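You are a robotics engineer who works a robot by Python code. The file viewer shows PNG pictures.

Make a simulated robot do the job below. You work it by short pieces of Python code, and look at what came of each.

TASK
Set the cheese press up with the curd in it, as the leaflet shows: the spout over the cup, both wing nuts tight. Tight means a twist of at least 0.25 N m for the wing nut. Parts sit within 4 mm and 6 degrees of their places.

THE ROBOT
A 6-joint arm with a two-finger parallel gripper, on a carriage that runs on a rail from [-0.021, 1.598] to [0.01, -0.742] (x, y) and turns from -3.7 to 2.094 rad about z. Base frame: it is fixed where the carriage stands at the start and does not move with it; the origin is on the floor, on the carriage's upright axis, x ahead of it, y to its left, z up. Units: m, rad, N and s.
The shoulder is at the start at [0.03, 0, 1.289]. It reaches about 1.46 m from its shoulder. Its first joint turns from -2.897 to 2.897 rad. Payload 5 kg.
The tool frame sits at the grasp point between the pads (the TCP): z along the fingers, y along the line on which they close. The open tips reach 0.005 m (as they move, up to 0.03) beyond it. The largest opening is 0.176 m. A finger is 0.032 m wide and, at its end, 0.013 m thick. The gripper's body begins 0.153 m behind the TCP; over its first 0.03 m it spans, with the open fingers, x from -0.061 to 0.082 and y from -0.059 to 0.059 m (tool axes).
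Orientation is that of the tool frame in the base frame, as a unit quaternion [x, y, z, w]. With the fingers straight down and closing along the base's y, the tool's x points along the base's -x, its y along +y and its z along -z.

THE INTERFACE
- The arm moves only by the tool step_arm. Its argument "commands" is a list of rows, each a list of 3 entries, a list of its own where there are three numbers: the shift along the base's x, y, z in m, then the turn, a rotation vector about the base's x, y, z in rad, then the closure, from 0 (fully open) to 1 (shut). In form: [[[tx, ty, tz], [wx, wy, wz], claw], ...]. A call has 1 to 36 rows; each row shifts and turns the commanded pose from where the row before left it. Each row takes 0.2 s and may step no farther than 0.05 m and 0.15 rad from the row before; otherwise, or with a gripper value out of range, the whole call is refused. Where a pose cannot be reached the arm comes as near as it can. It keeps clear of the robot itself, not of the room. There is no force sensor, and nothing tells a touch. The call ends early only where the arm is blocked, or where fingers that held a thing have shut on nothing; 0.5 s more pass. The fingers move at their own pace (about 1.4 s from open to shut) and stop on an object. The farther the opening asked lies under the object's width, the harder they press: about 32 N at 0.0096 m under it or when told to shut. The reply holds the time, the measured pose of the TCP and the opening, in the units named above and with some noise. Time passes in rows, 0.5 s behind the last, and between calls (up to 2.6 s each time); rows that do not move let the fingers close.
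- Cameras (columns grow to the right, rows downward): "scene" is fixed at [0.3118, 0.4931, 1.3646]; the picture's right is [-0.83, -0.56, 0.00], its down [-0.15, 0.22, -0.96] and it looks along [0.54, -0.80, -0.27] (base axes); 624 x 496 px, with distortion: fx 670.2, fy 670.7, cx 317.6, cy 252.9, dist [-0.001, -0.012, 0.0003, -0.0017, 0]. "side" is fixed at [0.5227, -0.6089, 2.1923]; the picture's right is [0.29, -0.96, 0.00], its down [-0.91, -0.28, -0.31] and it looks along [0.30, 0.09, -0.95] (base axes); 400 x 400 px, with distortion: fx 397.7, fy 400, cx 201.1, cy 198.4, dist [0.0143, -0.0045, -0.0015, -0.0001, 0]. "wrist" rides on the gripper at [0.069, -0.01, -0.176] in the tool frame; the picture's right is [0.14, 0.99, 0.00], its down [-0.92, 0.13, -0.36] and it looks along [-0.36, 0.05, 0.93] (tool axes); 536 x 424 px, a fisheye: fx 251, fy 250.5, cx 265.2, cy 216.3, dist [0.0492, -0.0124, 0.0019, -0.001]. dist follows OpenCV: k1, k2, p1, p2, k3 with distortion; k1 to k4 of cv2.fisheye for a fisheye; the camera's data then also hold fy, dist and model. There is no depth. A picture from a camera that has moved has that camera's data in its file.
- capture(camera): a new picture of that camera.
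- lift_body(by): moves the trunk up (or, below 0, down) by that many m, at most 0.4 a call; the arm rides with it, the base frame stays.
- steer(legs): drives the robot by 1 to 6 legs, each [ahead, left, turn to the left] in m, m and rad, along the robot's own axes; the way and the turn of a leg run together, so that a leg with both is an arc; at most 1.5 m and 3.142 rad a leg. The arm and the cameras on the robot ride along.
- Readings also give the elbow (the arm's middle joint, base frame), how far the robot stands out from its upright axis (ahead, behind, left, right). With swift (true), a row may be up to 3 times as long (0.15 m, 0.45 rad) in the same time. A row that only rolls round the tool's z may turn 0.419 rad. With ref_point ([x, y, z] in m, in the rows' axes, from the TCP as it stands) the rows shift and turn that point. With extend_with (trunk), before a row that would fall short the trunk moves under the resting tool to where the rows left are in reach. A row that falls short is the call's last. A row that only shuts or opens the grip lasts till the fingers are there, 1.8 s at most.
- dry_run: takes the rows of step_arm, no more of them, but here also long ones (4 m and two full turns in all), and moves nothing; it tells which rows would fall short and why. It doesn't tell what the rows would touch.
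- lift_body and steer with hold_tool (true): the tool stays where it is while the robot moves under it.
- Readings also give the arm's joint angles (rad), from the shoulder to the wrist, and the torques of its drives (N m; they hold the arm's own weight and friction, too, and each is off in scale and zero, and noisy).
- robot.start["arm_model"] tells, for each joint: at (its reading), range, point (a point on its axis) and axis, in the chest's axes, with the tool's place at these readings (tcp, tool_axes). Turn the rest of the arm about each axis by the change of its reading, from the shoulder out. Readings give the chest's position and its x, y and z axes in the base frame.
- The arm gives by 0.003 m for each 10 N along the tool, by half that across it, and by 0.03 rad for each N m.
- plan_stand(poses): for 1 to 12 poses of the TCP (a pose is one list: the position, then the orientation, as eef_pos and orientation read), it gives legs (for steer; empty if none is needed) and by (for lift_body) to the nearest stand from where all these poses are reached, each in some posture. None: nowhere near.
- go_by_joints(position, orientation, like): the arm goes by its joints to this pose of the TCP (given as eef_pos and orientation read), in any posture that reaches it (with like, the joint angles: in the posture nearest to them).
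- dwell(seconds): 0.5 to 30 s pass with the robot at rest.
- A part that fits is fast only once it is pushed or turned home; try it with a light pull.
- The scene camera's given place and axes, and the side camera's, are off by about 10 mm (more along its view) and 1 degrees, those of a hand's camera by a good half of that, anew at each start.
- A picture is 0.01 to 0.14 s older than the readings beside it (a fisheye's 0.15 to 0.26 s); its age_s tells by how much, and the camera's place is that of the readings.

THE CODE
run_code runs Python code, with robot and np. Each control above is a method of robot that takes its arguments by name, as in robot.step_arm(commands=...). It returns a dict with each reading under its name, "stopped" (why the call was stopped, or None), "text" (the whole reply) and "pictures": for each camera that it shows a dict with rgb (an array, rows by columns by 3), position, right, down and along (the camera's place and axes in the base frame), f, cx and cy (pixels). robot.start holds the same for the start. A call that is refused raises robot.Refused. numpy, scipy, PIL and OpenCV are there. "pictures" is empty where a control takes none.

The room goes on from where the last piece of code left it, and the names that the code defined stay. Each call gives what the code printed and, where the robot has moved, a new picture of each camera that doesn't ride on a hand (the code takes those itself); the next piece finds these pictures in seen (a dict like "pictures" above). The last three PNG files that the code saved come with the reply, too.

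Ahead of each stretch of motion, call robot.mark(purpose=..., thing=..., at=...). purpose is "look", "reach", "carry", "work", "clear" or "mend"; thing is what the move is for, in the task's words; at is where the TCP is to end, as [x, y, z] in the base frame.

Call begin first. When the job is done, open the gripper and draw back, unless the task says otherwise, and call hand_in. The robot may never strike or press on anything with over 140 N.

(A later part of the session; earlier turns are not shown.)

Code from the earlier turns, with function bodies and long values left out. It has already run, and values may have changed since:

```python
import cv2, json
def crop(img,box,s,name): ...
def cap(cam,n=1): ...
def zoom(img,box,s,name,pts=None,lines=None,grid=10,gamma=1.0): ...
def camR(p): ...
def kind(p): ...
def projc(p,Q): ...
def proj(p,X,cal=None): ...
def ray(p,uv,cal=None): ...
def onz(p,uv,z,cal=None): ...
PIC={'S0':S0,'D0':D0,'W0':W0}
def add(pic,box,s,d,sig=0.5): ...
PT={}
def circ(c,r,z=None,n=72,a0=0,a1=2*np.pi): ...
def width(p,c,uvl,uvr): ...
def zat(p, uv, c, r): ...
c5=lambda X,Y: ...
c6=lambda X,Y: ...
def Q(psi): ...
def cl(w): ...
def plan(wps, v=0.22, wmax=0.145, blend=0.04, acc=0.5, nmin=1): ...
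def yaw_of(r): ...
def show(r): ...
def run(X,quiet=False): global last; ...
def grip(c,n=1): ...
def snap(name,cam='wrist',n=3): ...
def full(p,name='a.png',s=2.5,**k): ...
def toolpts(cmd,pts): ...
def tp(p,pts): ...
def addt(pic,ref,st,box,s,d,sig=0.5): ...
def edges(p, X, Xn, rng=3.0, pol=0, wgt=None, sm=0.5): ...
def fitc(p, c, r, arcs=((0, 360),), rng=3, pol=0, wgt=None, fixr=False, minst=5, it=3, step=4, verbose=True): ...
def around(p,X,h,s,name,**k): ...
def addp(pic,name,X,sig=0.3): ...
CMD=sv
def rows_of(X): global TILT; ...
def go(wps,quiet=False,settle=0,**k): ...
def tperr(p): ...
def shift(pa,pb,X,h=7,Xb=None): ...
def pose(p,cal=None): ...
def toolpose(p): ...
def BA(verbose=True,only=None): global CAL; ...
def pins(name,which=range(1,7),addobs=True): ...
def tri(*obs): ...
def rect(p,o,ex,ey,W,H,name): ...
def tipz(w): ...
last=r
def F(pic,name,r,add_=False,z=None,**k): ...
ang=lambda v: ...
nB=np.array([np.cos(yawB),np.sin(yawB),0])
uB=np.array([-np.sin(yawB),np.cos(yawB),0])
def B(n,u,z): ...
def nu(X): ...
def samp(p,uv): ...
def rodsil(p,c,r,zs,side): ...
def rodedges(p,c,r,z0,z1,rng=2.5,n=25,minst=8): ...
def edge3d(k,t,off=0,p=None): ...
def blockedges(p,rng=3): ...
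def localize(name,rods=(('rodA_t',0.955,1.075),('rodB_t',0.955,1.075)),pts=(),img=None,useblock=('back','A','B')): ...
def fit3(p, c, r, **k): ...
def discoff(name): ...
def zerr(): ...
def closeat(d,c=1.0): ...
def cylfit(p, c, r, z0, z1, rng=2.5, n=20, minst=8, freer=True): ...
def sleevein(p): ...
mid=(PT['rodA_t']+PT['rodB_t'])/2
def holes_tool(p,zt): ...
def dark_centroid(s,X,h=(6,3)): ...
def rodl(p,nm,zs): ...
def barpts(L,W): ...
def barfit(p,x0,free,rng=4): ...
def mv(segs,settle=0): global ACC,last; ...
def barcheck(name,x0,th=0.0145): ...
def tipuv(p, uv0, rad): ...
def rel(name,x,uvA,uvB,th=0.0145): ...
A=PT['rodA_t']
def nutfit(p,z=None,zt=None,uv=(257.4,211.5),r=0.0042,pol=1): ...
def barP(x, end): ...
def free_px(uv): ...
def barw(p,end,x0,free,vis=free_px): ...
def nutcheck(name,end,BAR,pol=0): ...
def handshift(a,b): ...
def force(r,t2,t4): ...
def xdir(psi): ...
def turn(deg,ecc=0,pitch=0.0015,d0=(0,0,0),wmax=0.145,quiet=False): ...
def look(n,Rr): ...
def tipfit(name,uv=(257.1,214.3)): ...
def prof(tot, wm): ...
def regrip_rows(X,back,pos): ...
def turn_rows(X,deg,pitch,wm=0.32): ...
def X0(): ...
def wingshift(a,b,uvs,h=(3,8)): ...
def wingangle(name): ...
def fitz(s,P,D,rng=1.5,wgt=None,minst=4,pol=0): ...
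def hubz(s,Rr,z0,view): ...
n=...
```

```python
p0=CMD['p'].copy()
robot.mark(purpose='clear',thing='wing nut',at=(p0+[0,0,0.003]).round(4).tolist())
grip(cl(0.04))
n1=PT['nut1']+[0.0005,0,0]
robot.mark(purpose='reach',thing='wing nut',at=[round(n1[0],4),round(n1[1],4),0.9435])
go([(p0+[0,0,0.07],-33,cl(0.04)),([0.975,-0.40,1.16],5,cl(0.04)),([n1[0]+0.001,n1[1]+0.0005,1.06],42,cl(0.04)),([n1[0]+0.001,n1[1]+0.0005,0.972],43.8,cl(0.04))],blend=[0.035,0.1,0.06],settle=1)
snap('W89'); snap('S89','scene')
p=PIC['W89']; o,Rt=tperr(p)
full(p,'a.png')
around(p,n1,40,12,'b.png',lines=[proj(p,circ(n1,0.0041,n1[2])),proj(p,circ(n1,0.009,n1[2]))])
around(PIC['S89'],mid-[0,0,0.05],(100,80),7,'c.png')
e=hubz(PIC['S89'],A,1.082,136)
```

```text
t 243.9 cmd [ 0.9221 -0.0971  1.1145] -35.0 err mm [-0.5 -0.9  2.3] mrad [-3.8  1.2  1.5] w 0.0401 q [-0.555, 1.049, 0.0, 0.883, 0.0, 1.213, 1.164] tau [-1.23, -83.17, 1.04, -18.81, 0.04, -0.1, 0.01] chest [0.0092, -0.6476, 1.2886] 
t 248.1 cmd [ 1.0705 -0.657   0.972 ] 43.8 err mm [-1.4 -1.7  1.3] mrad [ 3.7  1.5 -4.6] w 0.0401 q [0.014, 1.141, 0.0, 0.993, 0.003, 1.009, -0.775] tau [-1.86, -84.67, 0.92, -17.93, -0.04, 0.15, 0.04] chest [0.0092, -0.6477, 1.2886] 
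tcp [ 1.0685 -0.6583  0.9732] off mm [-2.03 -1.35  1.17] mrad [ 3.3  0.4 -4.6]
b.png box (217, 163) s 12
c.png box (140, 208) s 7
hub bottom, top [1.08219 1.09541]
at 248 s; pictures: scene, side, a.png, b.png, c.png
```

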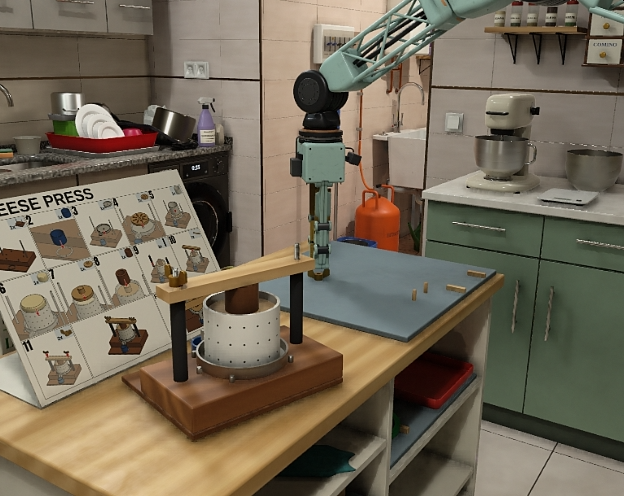

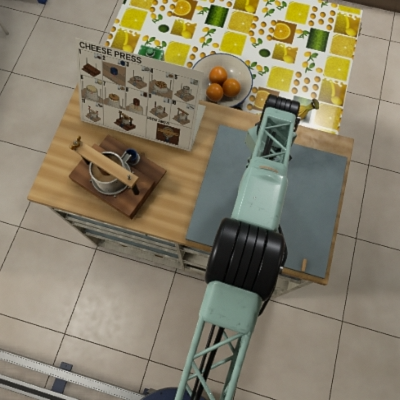

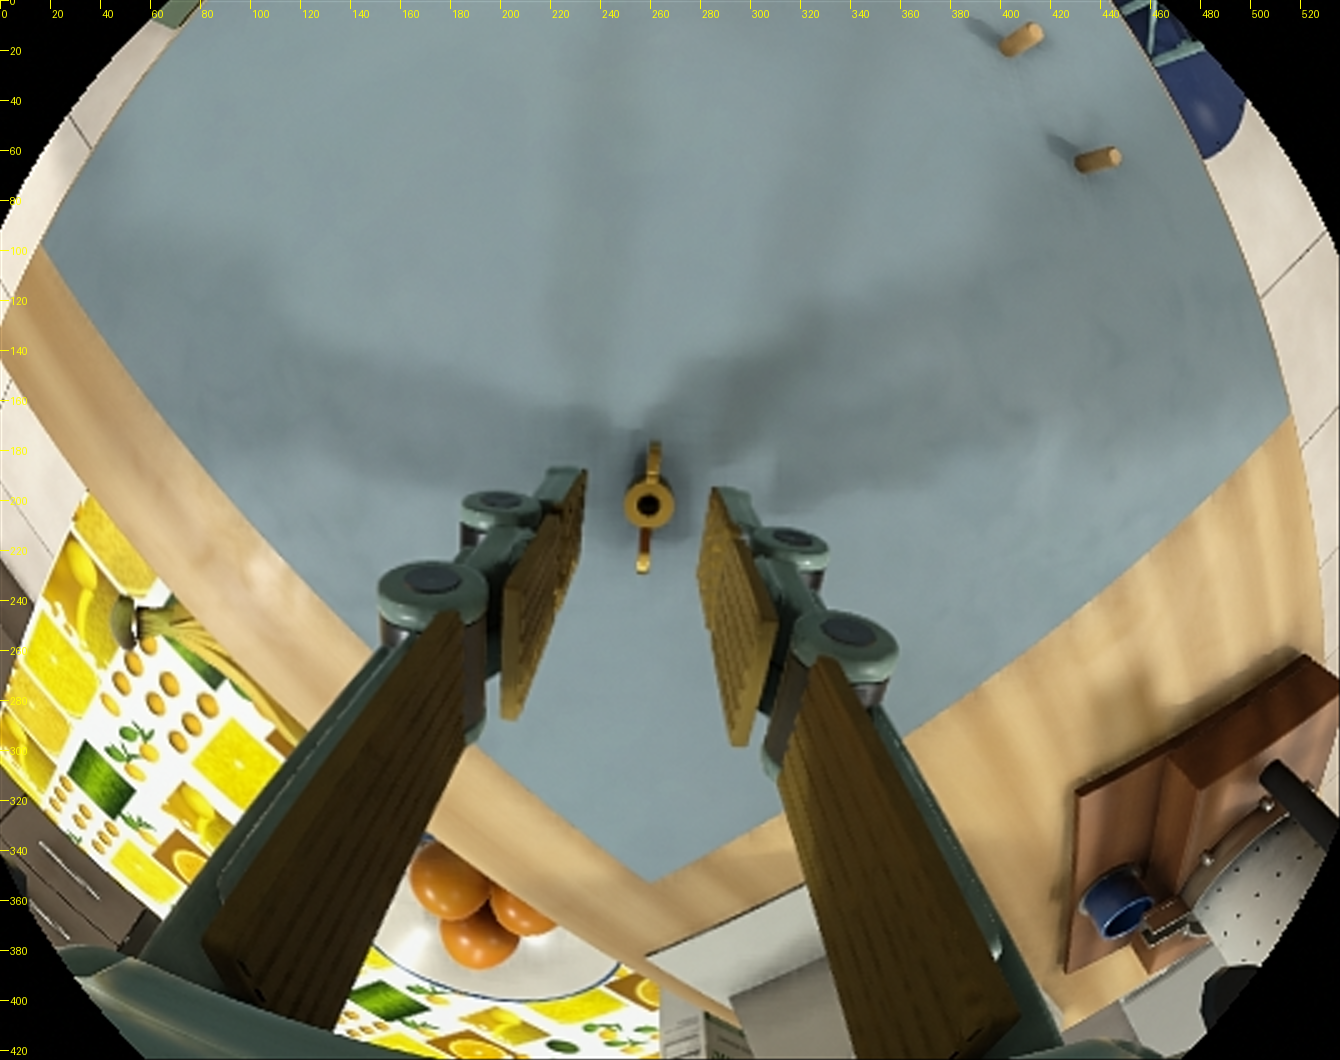

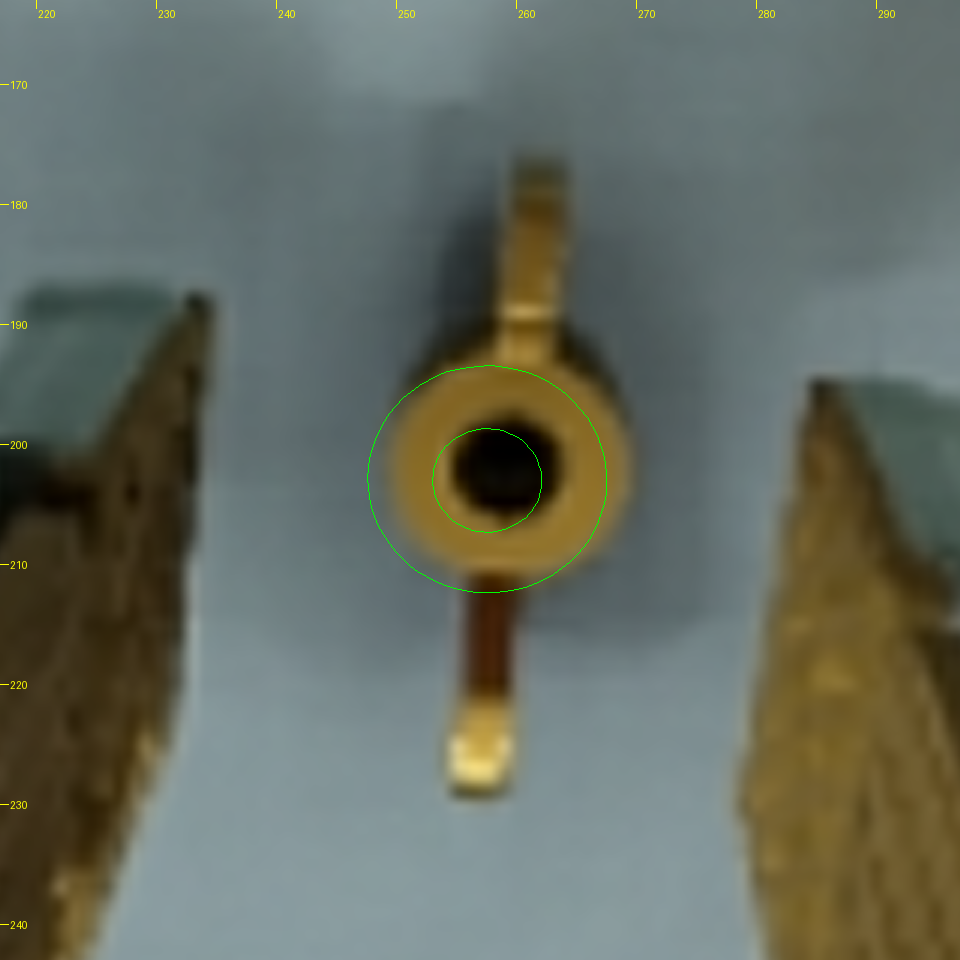

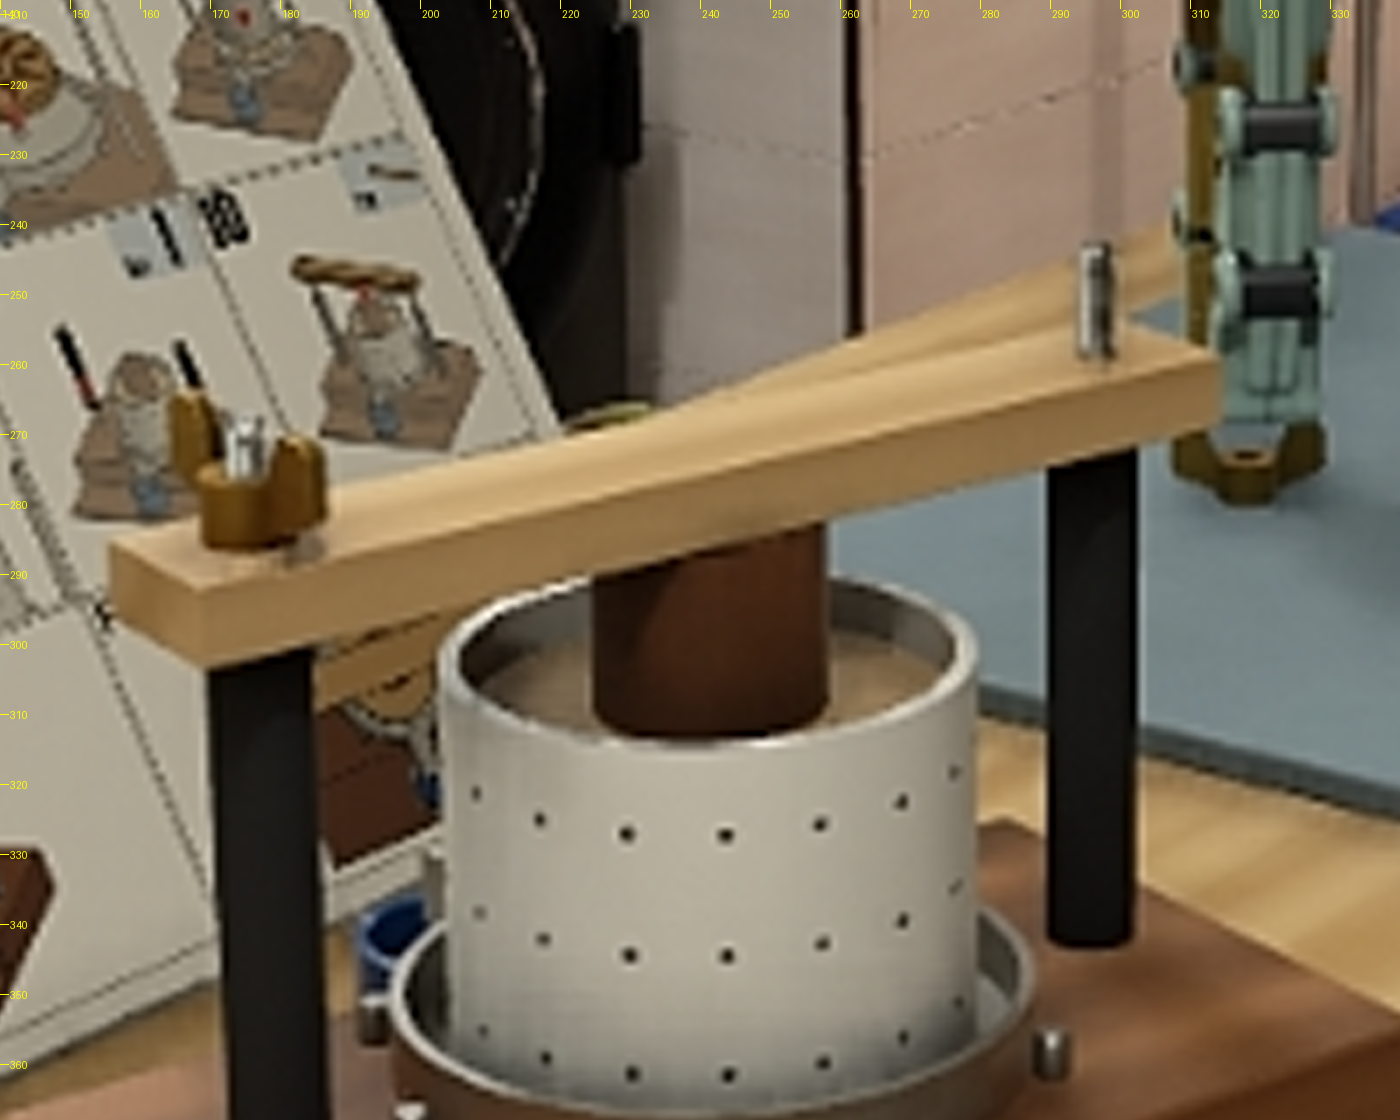

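```python
c,e=nutfit(p,z=0.9227,uv=(259.2,201.8)); d=c-(o+Rt@[0,0,0.0205]); print(d)
a=onz(p,(261.9,182),0.933); b=onz(p,(257.1,226.5),0.934); wa=np.degrees(np.arctan2(*(b-a)[[1,0]])); print(wa)
go([([CMD['p'][0]+0.8*d[0],CMD['p'][1]+0.8*d[1],0.942],wa,cl(0.03))],v=0.08)
snap('W90'); p=PIC['W90']; o,Rt=tperr(p)
def darkuv(p,uv=(257.4,212),h=7):
    g=p['rgb'].astype(float).mean(2); x0,y0=int(uv[0]),int(uv[1]); yy,xx=np.mgrid[y0-h:y0+h+1,x0-h:x0+h+1]
    m=(g[yy,xx]<30)&((yy-uv[1])**2+(xx-uv[0])**2<h*h); return np.array([xx[m].mean(),yy[m].mean()])
c,e=nutfit(p,z=0.9227,uv=darkuv(p,darkuv(p))); d=c-(o+Rt@[0,0,0.0205]); print(d)
around(p,c,40,12,'b.png',pts=e)
```

```text
nut [ 1.0678 -0.6573  0.9227] r 0.0041 px [259.2  201.99] tool mm [-0.11  1.08 50.47]
[-0.00067395  0.0009609  -0.02996514]
45.19922523733161
t 249.1 cmd [ 1.07   -0.6562  0.942 ] 45.2 err mm [-0.3 -1.4  1.7] mrad [ 2.2  5.2 -0.4] w 0.03 q [0.01, 1.173, 0.0, 0.984, 0.003, 0.988, -0.799] tau [-1.29, -84.7, 1.25, -17.4, 0.06, 0.0, -0.09] chest [0.0095, -0.6477, 1.2886] 
tcp [ 1.0694 -0.6551  0.9441] off mm [-0.58  1.1   2.15] mrad [ 2.9  2.9 -1.1]
nut [ 1.0685 -0.6567  0.9227] r 0.0042 px [256.63 210.54] tool mm [ 1.77 -0.61 21.44]
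[-0.00081817 -0.00167754 -0.00094594]
b.png box (216, 170) s 12
at 249 s; pictures: scene, side, b.png
```

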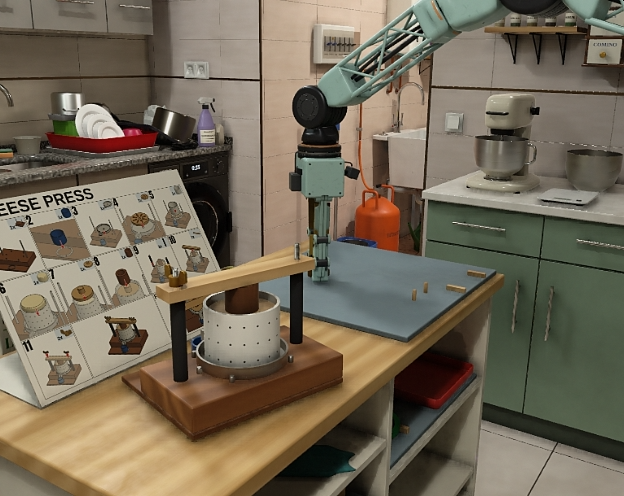

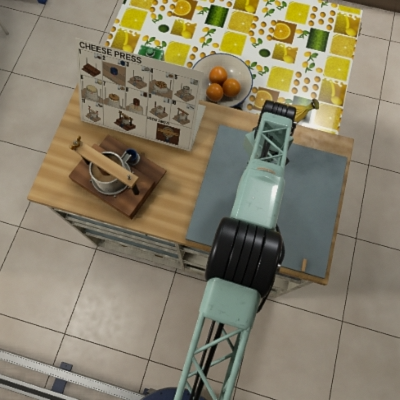

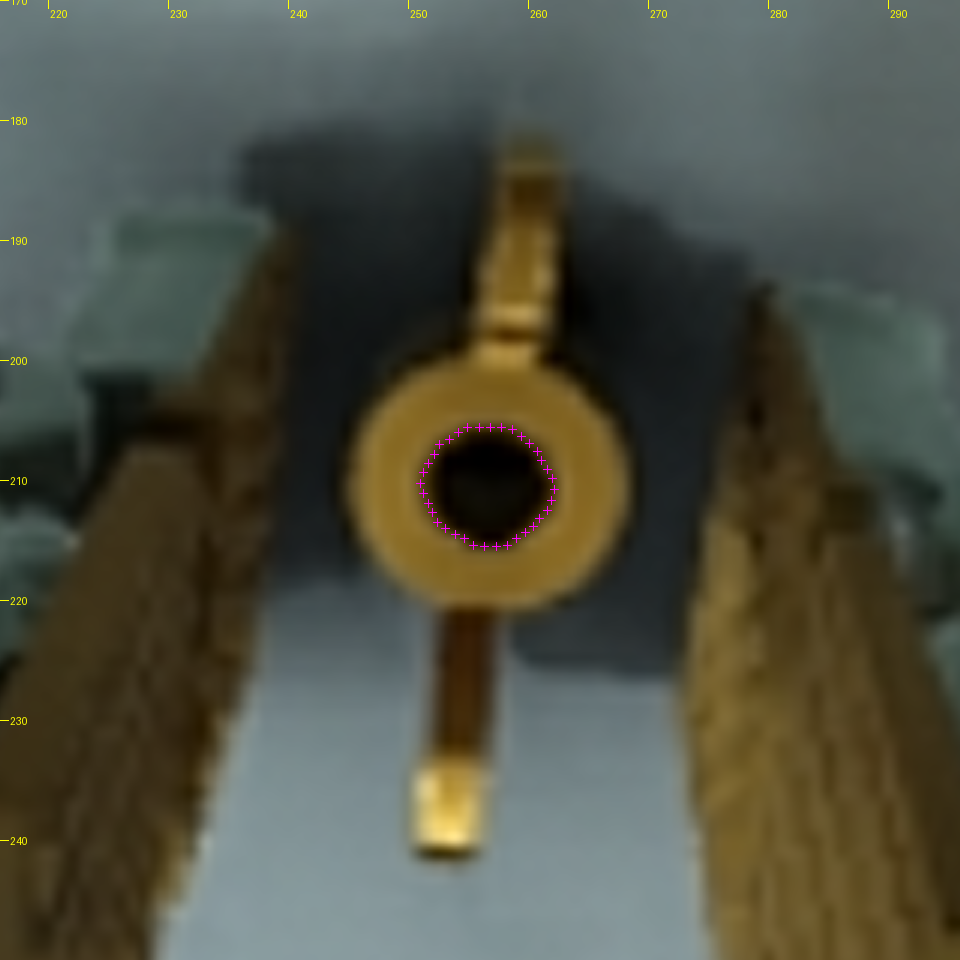

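```python
x=np.r_[CMD['p'],CMD['psi'],CMD['c']]
x1=x+[d[0],d[1],0,0,0]; x1[4]=cl(0.026); x15=x1.copy(); x15[4]=cl(0.022); x2=x1.copy(); x2[4]=1
run(np.array([x,x1,x15,x2]))
snap('W91'); p=PIC['W91']; o,Rt=tperr(p)
c,e=nutfit(p,zt=0.0211,uv=darkuv(p,darkuv(p))); NT=(c-o)@Rt; print(NT, wingangle('W91'))
around(p,c,40,12,'b.png',pts=e)
```

```text
t 250.2 cmd [ 1.0691 -0.6579  0.942 ] 45.2 err mm [-1.8  0.2  1.3] mrad [ 1.1  2.6 -3. ] w 0.0179 q [0.01, 1.168, 0.0, 0.997, -0.002, 0.979, -0.796] tau [-1.21, -83.44, 0.99, -17.56, 0.01, 0.07, 0.0] chest [0.0092, -0.6477, 1.2886] 
tcp [ 1.0676 -0.658   0.9422] off mm [-1.58 -0.1   0.19] mrad [ 0.7  1.2 -1. ]
nut [ 1.0685 -0.6569  0.9211] r 0.0042 px [256.93 214.61] tool mm [-1.49  0.06 21.1 ]
[-0.00148676  0.00005894  0.02109961] 260.01999457157626
b.png box (216, 174) s 12
at 250 s; pictures: scene, side, b.png
```

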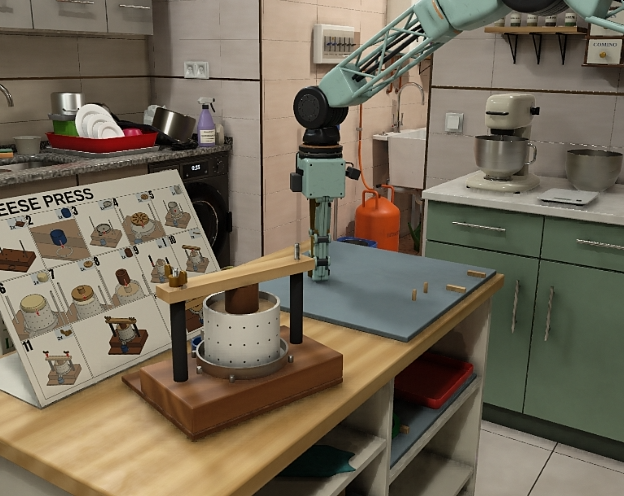

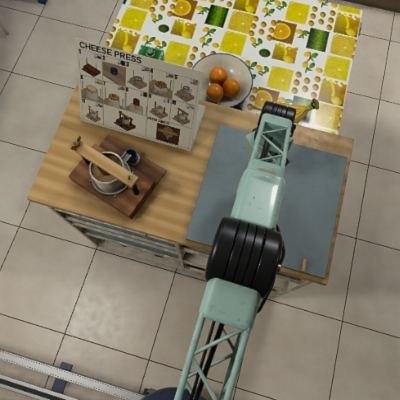

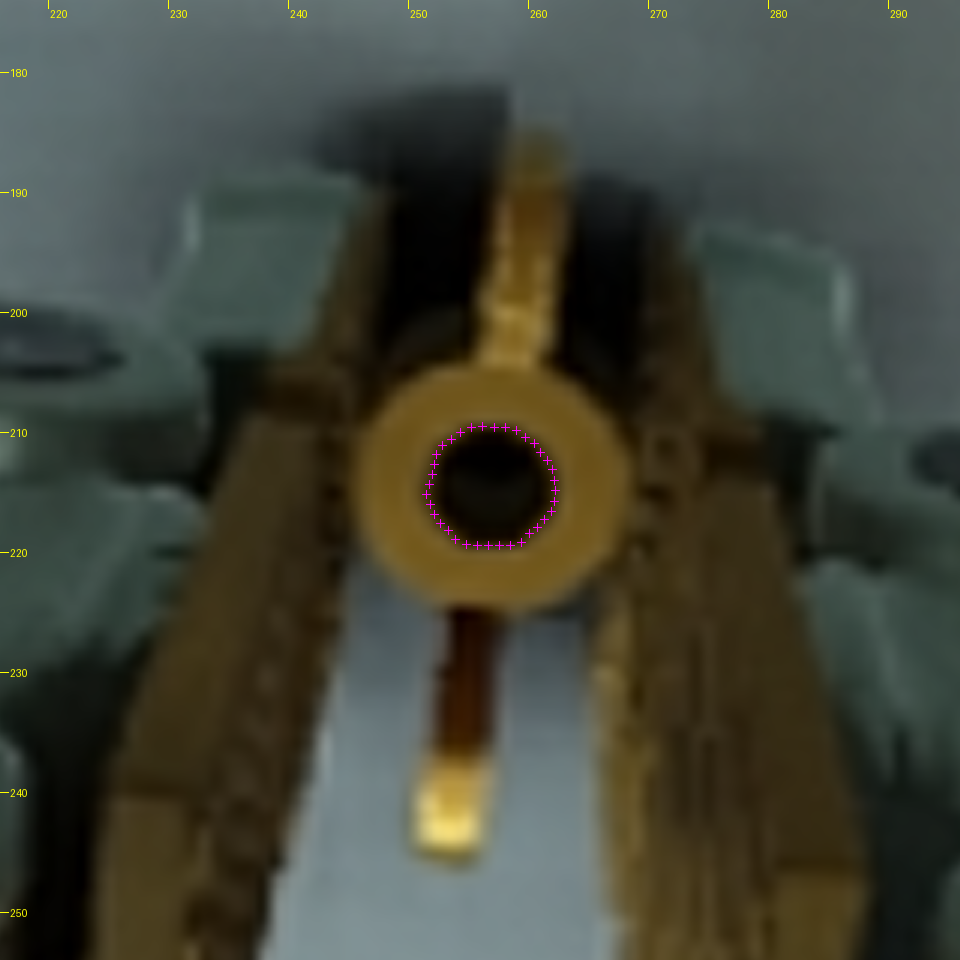

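```python
c,e=nutfit(p,zt=0.0205,uv=(256.9,214.6)); NT=(c-o)@Rt
Bq=PT['rodB_t']
robot.mark(purpose='carry',thing='wing nut',at=[round(Bq[0],4),round(Bq[1],4),1.12])
p0=CMD['p'].copy()
go([(p0+[0,0,0.07],48,None),([0.95,-0.43,1.19],85,None),([Bq[0]+0.0105,Bq[1]+0.014,1.18],103,None)],blend=[0.05,0.1])
snap('W92'); p=PIC['W92']; o,Rt=localize('W92',rods=())
c,e=nutfit(p,zt=NT[2],uv=(256.9,214.6),pol=0)
full(p,'a.png'); around(p,Bq,50,10,'b.png',pts=np.r_[[proj(p,Bq)],e])
```

```text
nut [ 1.0684 -0.6571  0.9217] r 0.0042 px [256.94 214.61] tool mm [-1.26  0.05 20.5 ]
t 253.6 cmd [ 0.876  -0.2761  1.18  ] 103.0 err mm [-2.8  0.8  1.7] mrad [-2.5 -3.1 -1.5] w 0.0179 q [-0.419, 0.78, 0.0, 1.332, -0.005, 1.03, -1.374] tau [-0.11, -70.4, 2.3, -18.11, -0.22, 0.11, 0.11] chest [0.0092, -0.6476, 1.2886] 
loc W92 [0. 0. 0. 0. 0. 0.] sd [0.8 0.8 0.8 1.  1.  1. ] n 6 med nan
tcp [ 0.8744 -0.2751  1.1826] off mm [-1.63  0.98  2.57] mrad [-3.  -1.3 -2. ]
nut [ 0.8741 -0.2739  1.1621] r 0.0042 px [256.92 214.61] tool mm [-1.27  0.04 20.5 ]
b.png box (222, 133) s 10
at 254 s; pictures: scene, side, a.png, b.png
```

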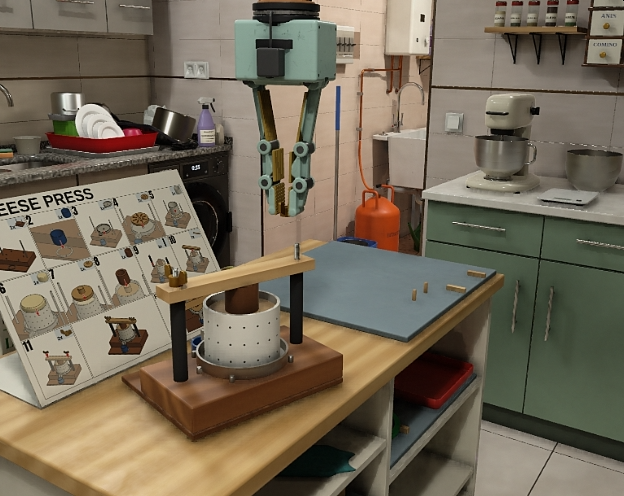

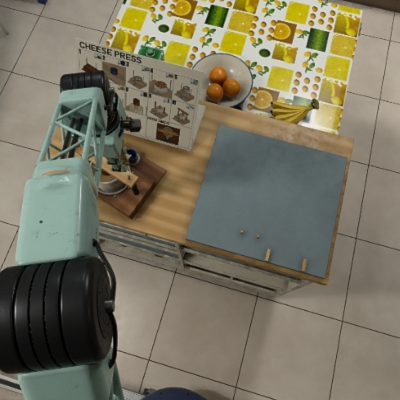

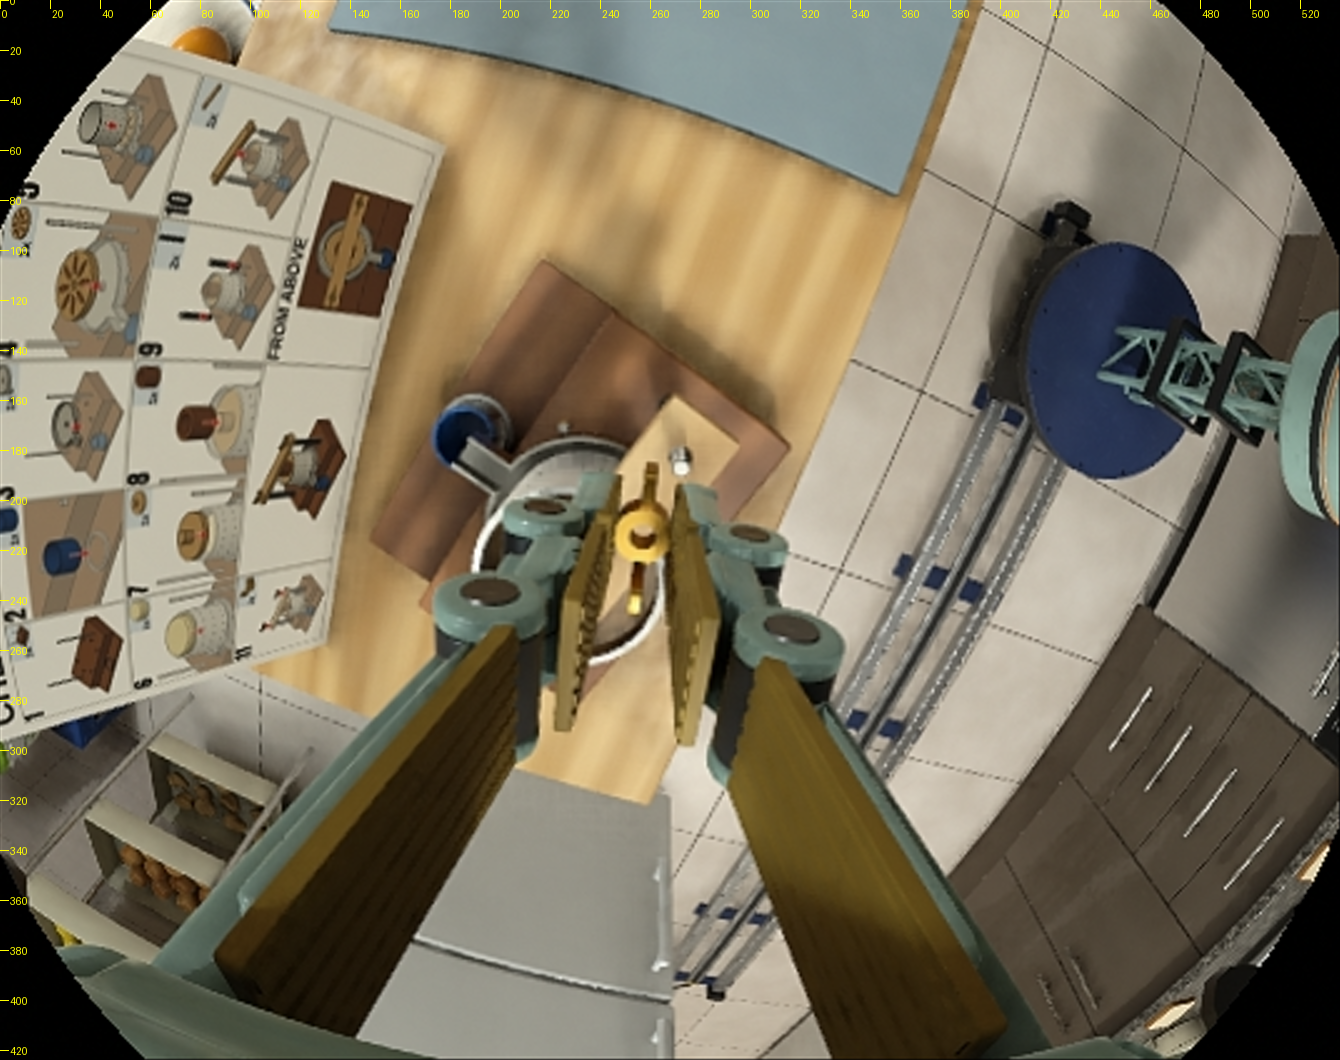

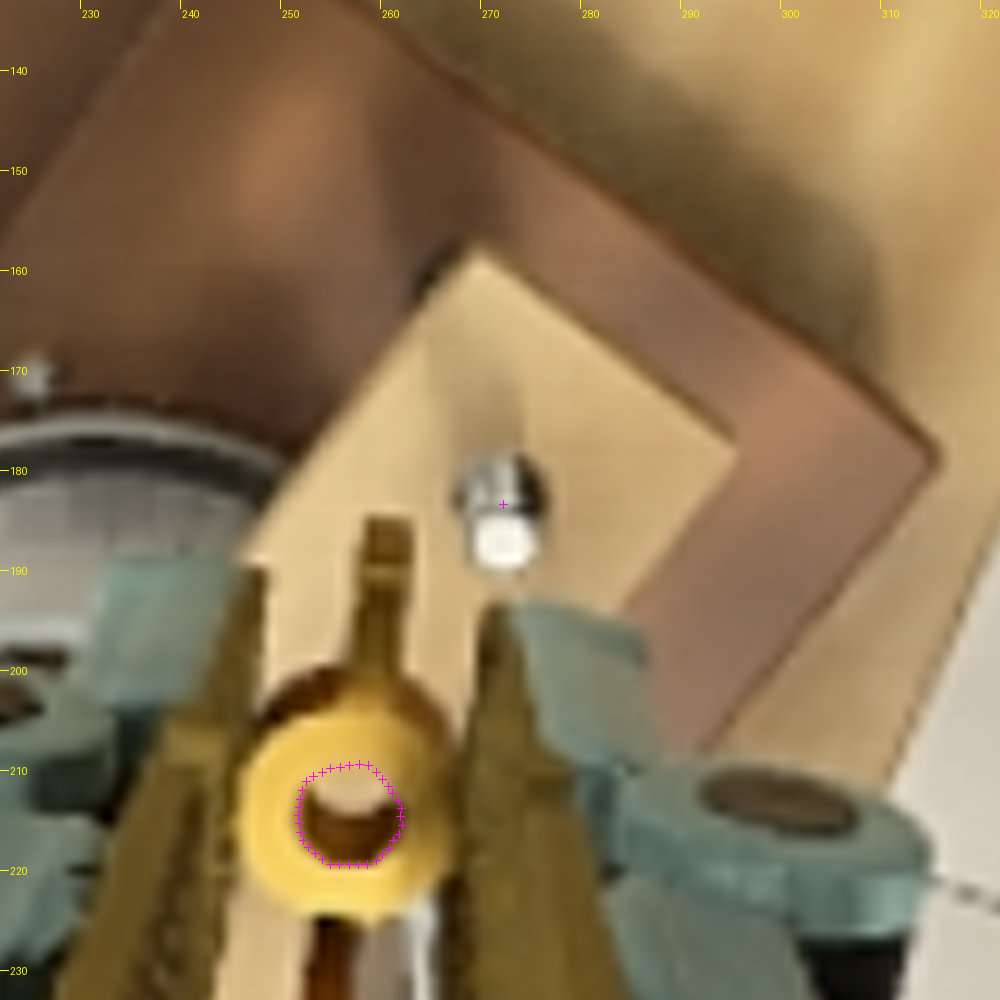

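```python
snap('W92b'); p=PIC['W92b']; tperr(p); o,Rt=localize('W92b',rods=())
print(proj(p,Bq), tipuv(PIC['W92'],(272.3,187),4.5))
snap('S92','scene'); print([shift(PIC['S49'],PIC['S92'],np.r_[PT[k][:2],0.95],9) for k in ('rodA_t','rodB_t')])
around(p,Bq,50,10,'b.png',pts=[proj(p,Bq)])
nb=o+Rt@(NT+[0,0,0.013]); s=PIC['S92']
around(s,nb-[0,0,0.015],(30,35),14,'a.png',lines=[proj(s,circ(nb,0.009,nb[2])),proj(s,circ(nb,0.009,nb[2]+0.013))])
```

```text
tcp [ 0.8744 -0.2751  1.1826] off mm [-1.63  0.98  2.57] mrad [-3.  -1.3 -2. ]
loc W92b [0. 0. 0. 0. 0. 0.] sd [0.8 0.8 0.8 1.  1.  1. ] n 6 med nan
tcp [ 0.8744 -0.2751  1.1826] off mm [-1.63  0.98  2.57] mrad [-3.  -1.3 -2. ]
[272.37566878 183.42716215] [272.3235853 187.234375 ]
[(array([-0.12,  0.02], dtype=float32), 0.998), (array([-0.04, -0.01], dtype=float32), 0.997)]
b.png box (222, 133) s 10
a.png box (255, 190) s 14
at 254 s; pictures: b.png, a.png
```

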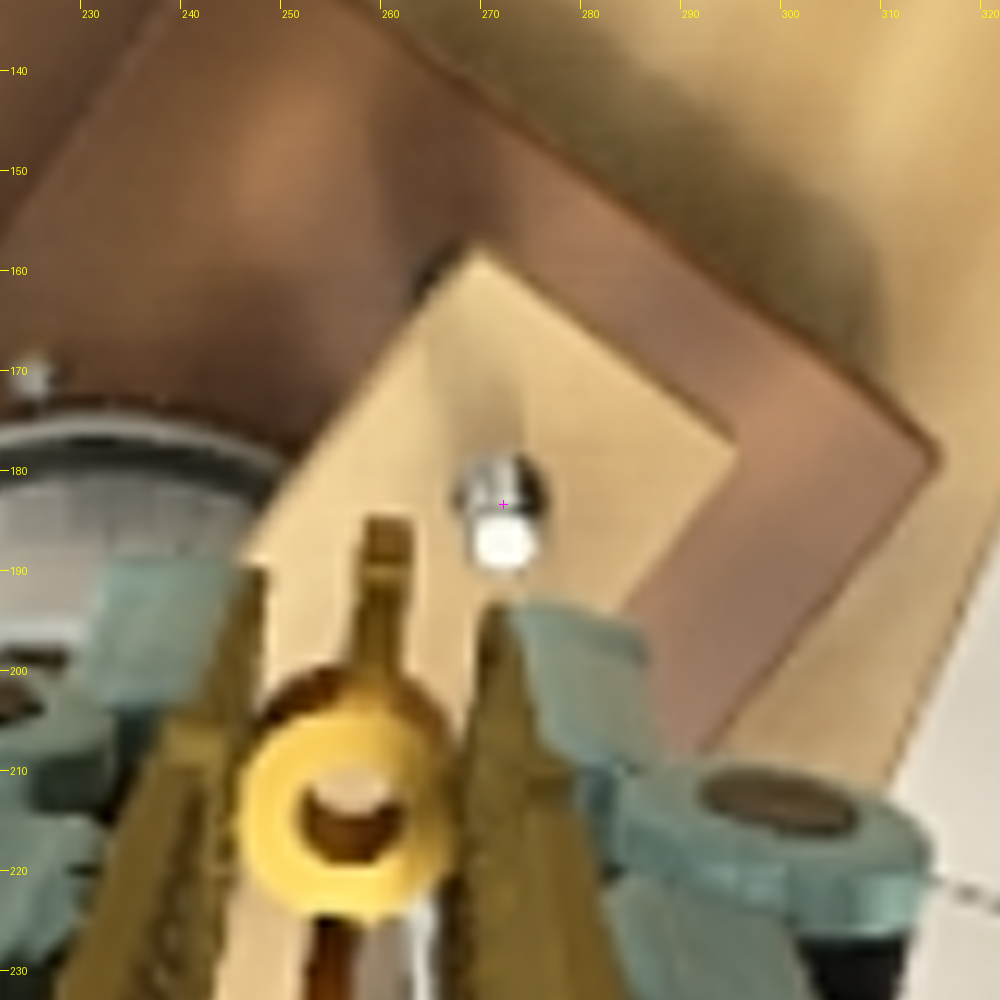

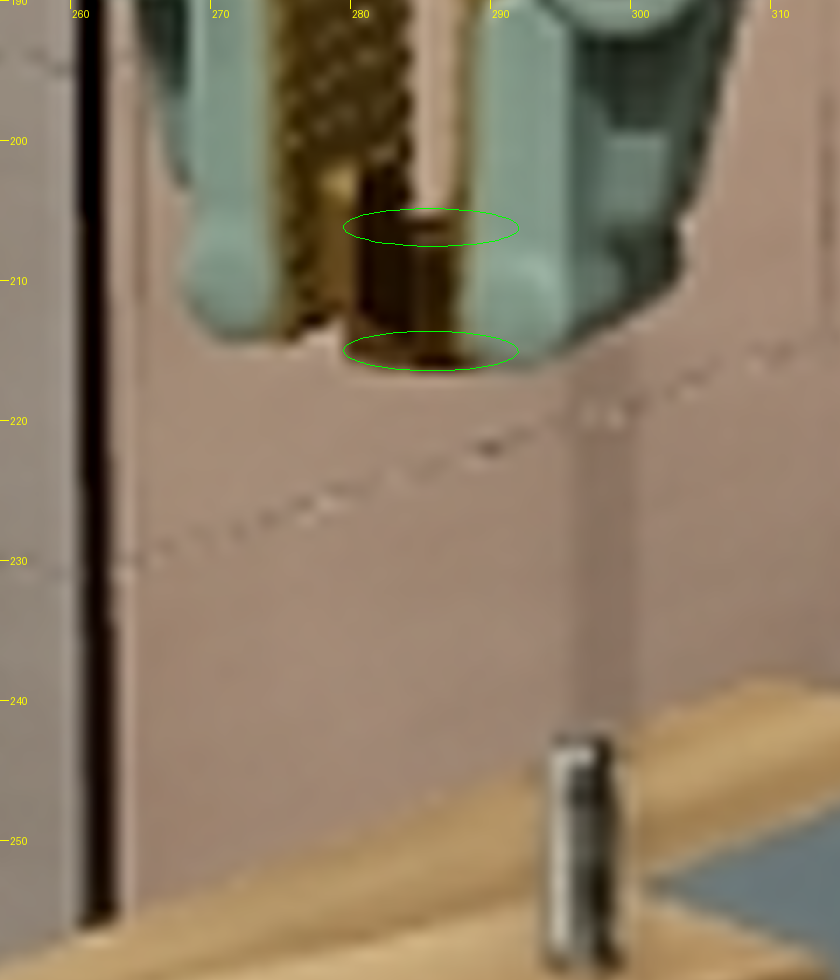

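```python
p=PIC['W92']; uv=tipuv(p,(272.3,187),4.5); t=onz(p,uv,1.105)
xb,eb=barw(p,-1,[(t-Bq)@nB,(t-Bq)@uB,0,0.02,0.018],[0,1,2,4])
BARB=xb.copy(); BARB[0]-=(t-Bq)@nB; BARB[1]-=(t-Bq)@uB; print((BARB*1000).round(2))
tg=Bq-NT[0]*xdir(CMD['psi'])+[0.0015,0.0,0.0335+0.003-0.0015]
go([(tg+[0,0,0.02],None,None),(tg,None,None)],v=0.07,blend=0.015,settle=1)
dd=nutcheck('W93',-1,BARB)
o,Rt=toolpose(PIC['W93']); nb=o+Rt@(NT+[0,0,0.013]); s=PIC['S93']
around(s,Bq,(20,20),22,'c.png',lines=[proj(s,circ(Bq,0.009,nb[2])),proj(s,circ(Bq,0.004,1.1))])
```

```text
barw [-2.23  3.62 -1.91 20.   18.51] 42 0.1
[ 0.14  0.45 -1.91 20.   18.51]
t 254.7 cmd [ 0.8673 -0.2913  1.1402] 103.0 err mm [-1.   0.6  1.4] mrad [-1.6  1.2  1.3] w 0.0179 q [-0.405, 0.792, 0.0, 1.403, 0.0, 0.948, -1.389] tau [-1.83, -72.45, 1.85, -17.36, -0.08, 0.05, 0.01] chest [0.0092, -0.6476, 1.2885] 
loc W93 [0. 0. 0. 0. 0. 0.] sd [0.8 0.8 0.8 1.  1.  1. ] n 6 med nan
tcp [ 0.8666 -0.2922  1.1421] off mm [-0.74 -0.85  1.89] mrad [ 1.8  0.  -2.1]
nut [ 0.8662 -0.291   1.1216] r 0.0042 px [257.03 214.55] tool mm [-1.2   0.12 20.5 ]
barw [ 0.45  0.82 -2.22 20.   18.51] 12 0.09
rod [ 0.8659 -0.2898  1.1052] rod - nut bottom mm [-0.31  1.07 -3.4 ]  rod - axis [-0.64  2.3  -9.89]
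b.png box (266, 217) s 16
base shift px [(array([-0.12,  0.03], dtype=float32), 0.998), (array([ 0.01, -0.01], dtype=float32), 0.989)]
c.png box (276, 222) s 22
at 255 s; pictures: scene, side, a.png, b.png, c.png
```

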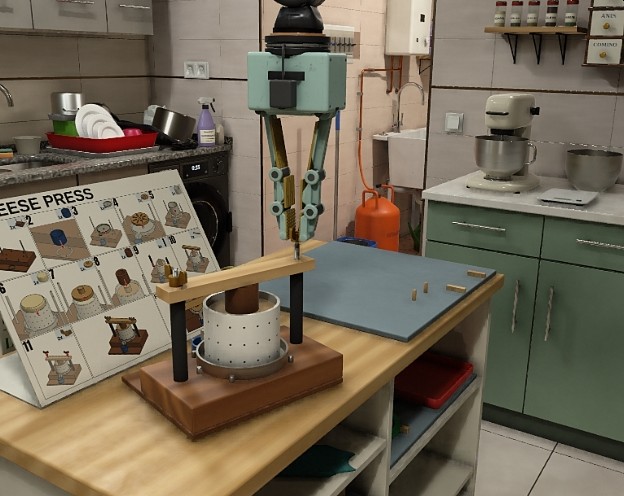

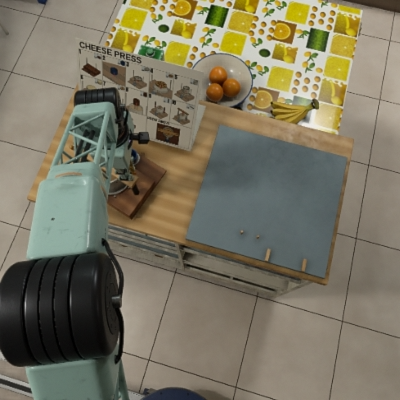

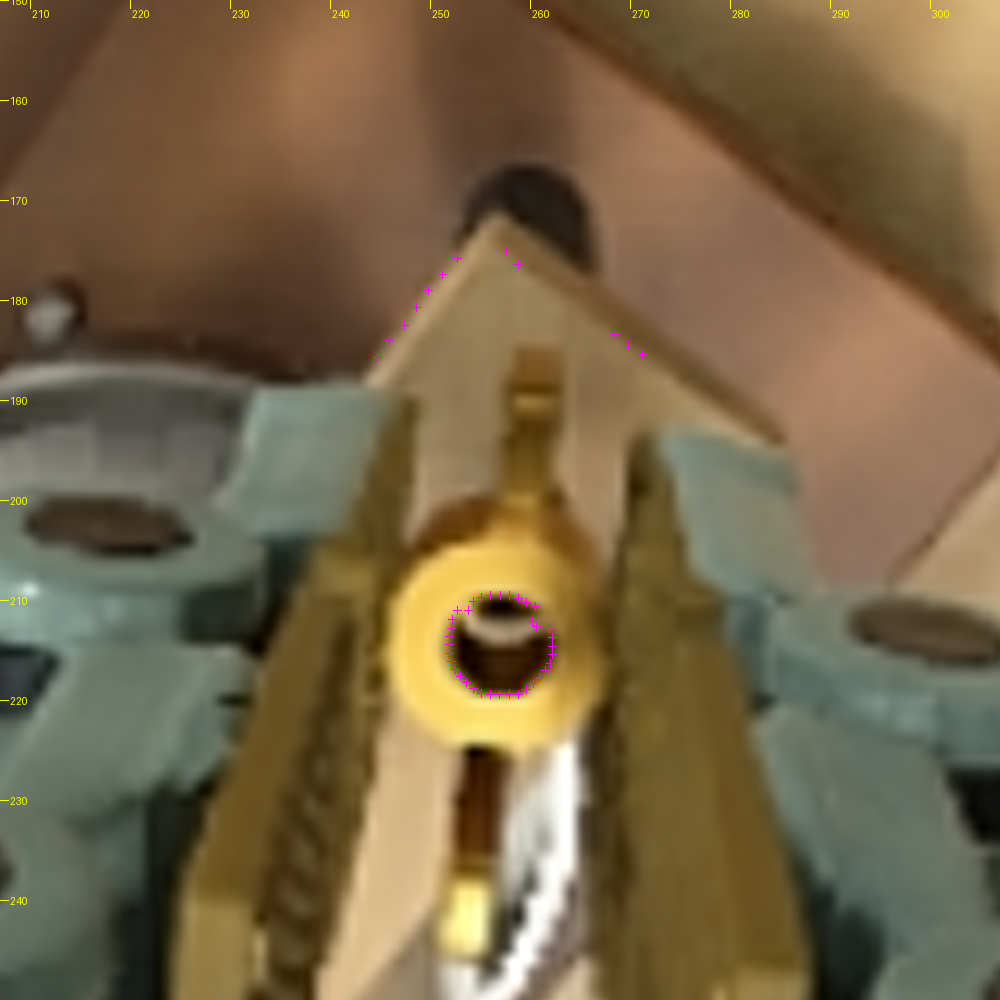

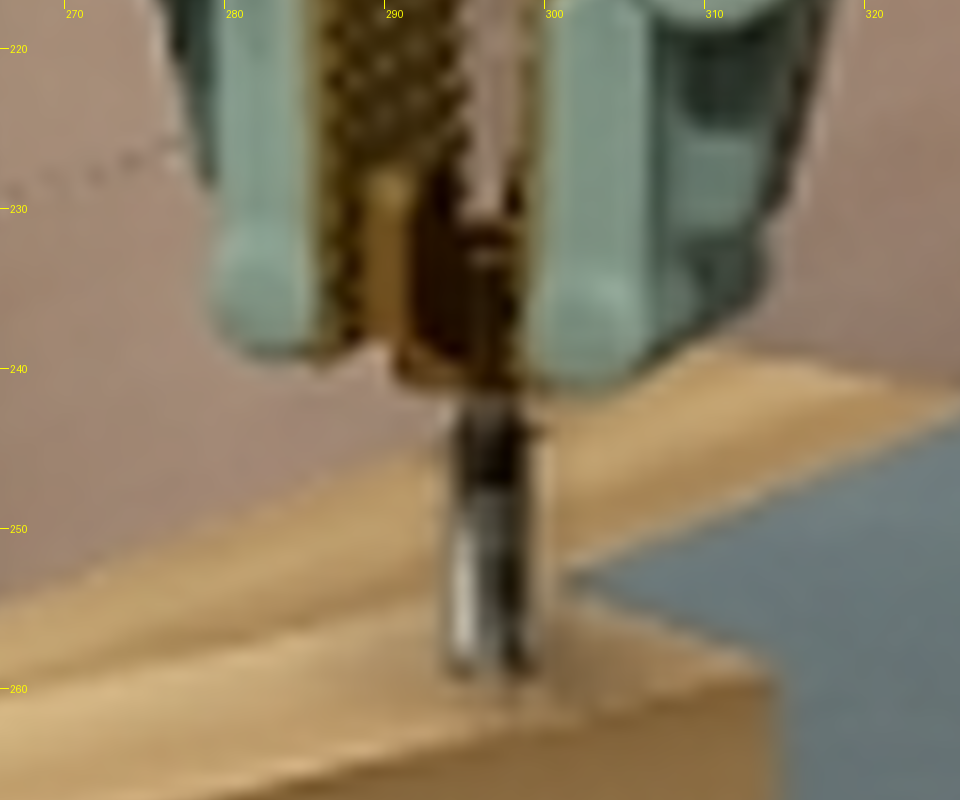

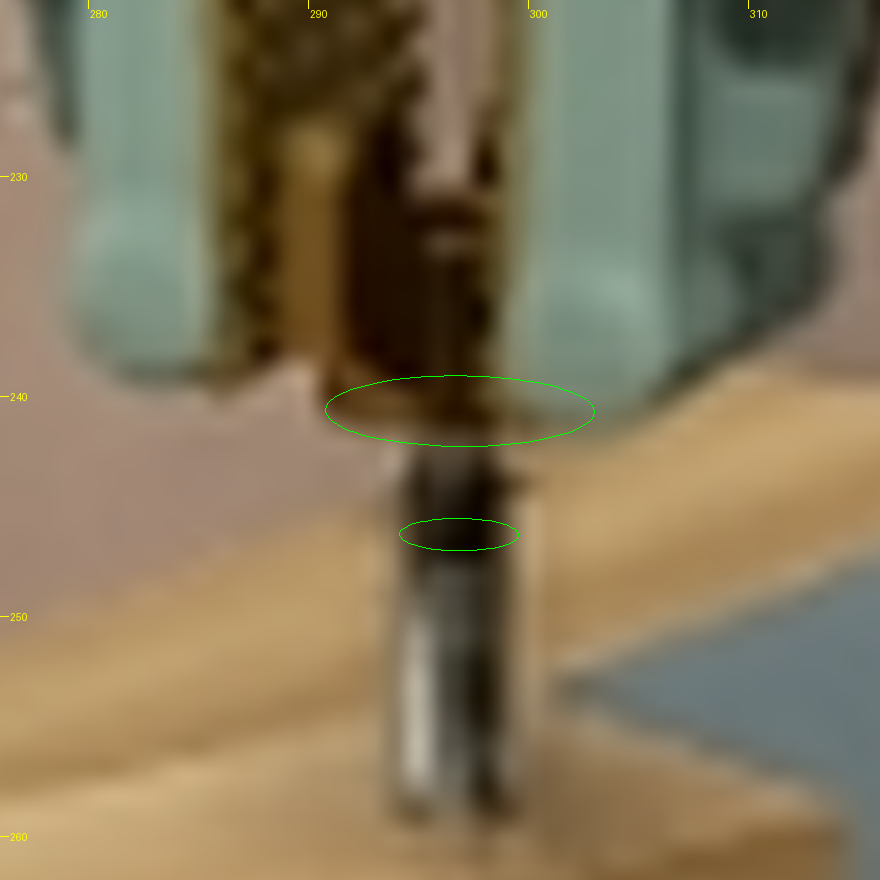

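```python
p=PIC['W93']; o,Rt=toolpose(p); nb=o+Rt@(NT+[0,0,0.013])
around(p,nb,12,36,'a.png',lines=[proj(p,circ(nb,0.0042,nb[2])),proj(p,circ(nb,0.003,1.105)),proj(p,circ(nb,0.0039,1.1025))])
def vis2(uv): return (uv[:,1]<186+np.clip(uv[:,0]-264,0,8))&~((uv[:,1]>181)&(abs(uv[:,0]-261)<6))
for nm in ('W92','W93'):
    q=PIC[nm]; Rr=t if nm=='W92' else nb
    c0=np.r_[Rr[:2],1.082]
    pr=np.mean([cv2.remap(q['rgb'].astype(np.float32).mean(2),*(proj(q,np.array([c0+nB*b-uB*a for a in np.arange(0.016,0.0255,0.0005)])).astype(np.float32).T[:,None,:]),cv2.INTER_CUBIC)[0] for b in np.linspace(-0.013,0.0,10)],0)
    print(nm,pr.round(0))
around(PIC['W92'],t,30,16,'b.png',pts=eb)
```

```text
a.png box (245, 197) s 36
W92 [168. 169. 171. 173. 175. 171. 156. 132. 108.  96.  96. 102. 107. 109. 109. 109. 109. 109. 108.]
W93 [122. 126. 130. 130. 122. 106.  89.  80.  79.  84.  92. 102. 109. 112. 112. 112. 112. 113. 114.]
b.png box (242, 157) s 16
at 255 s; pictures: a.png, b.png
```

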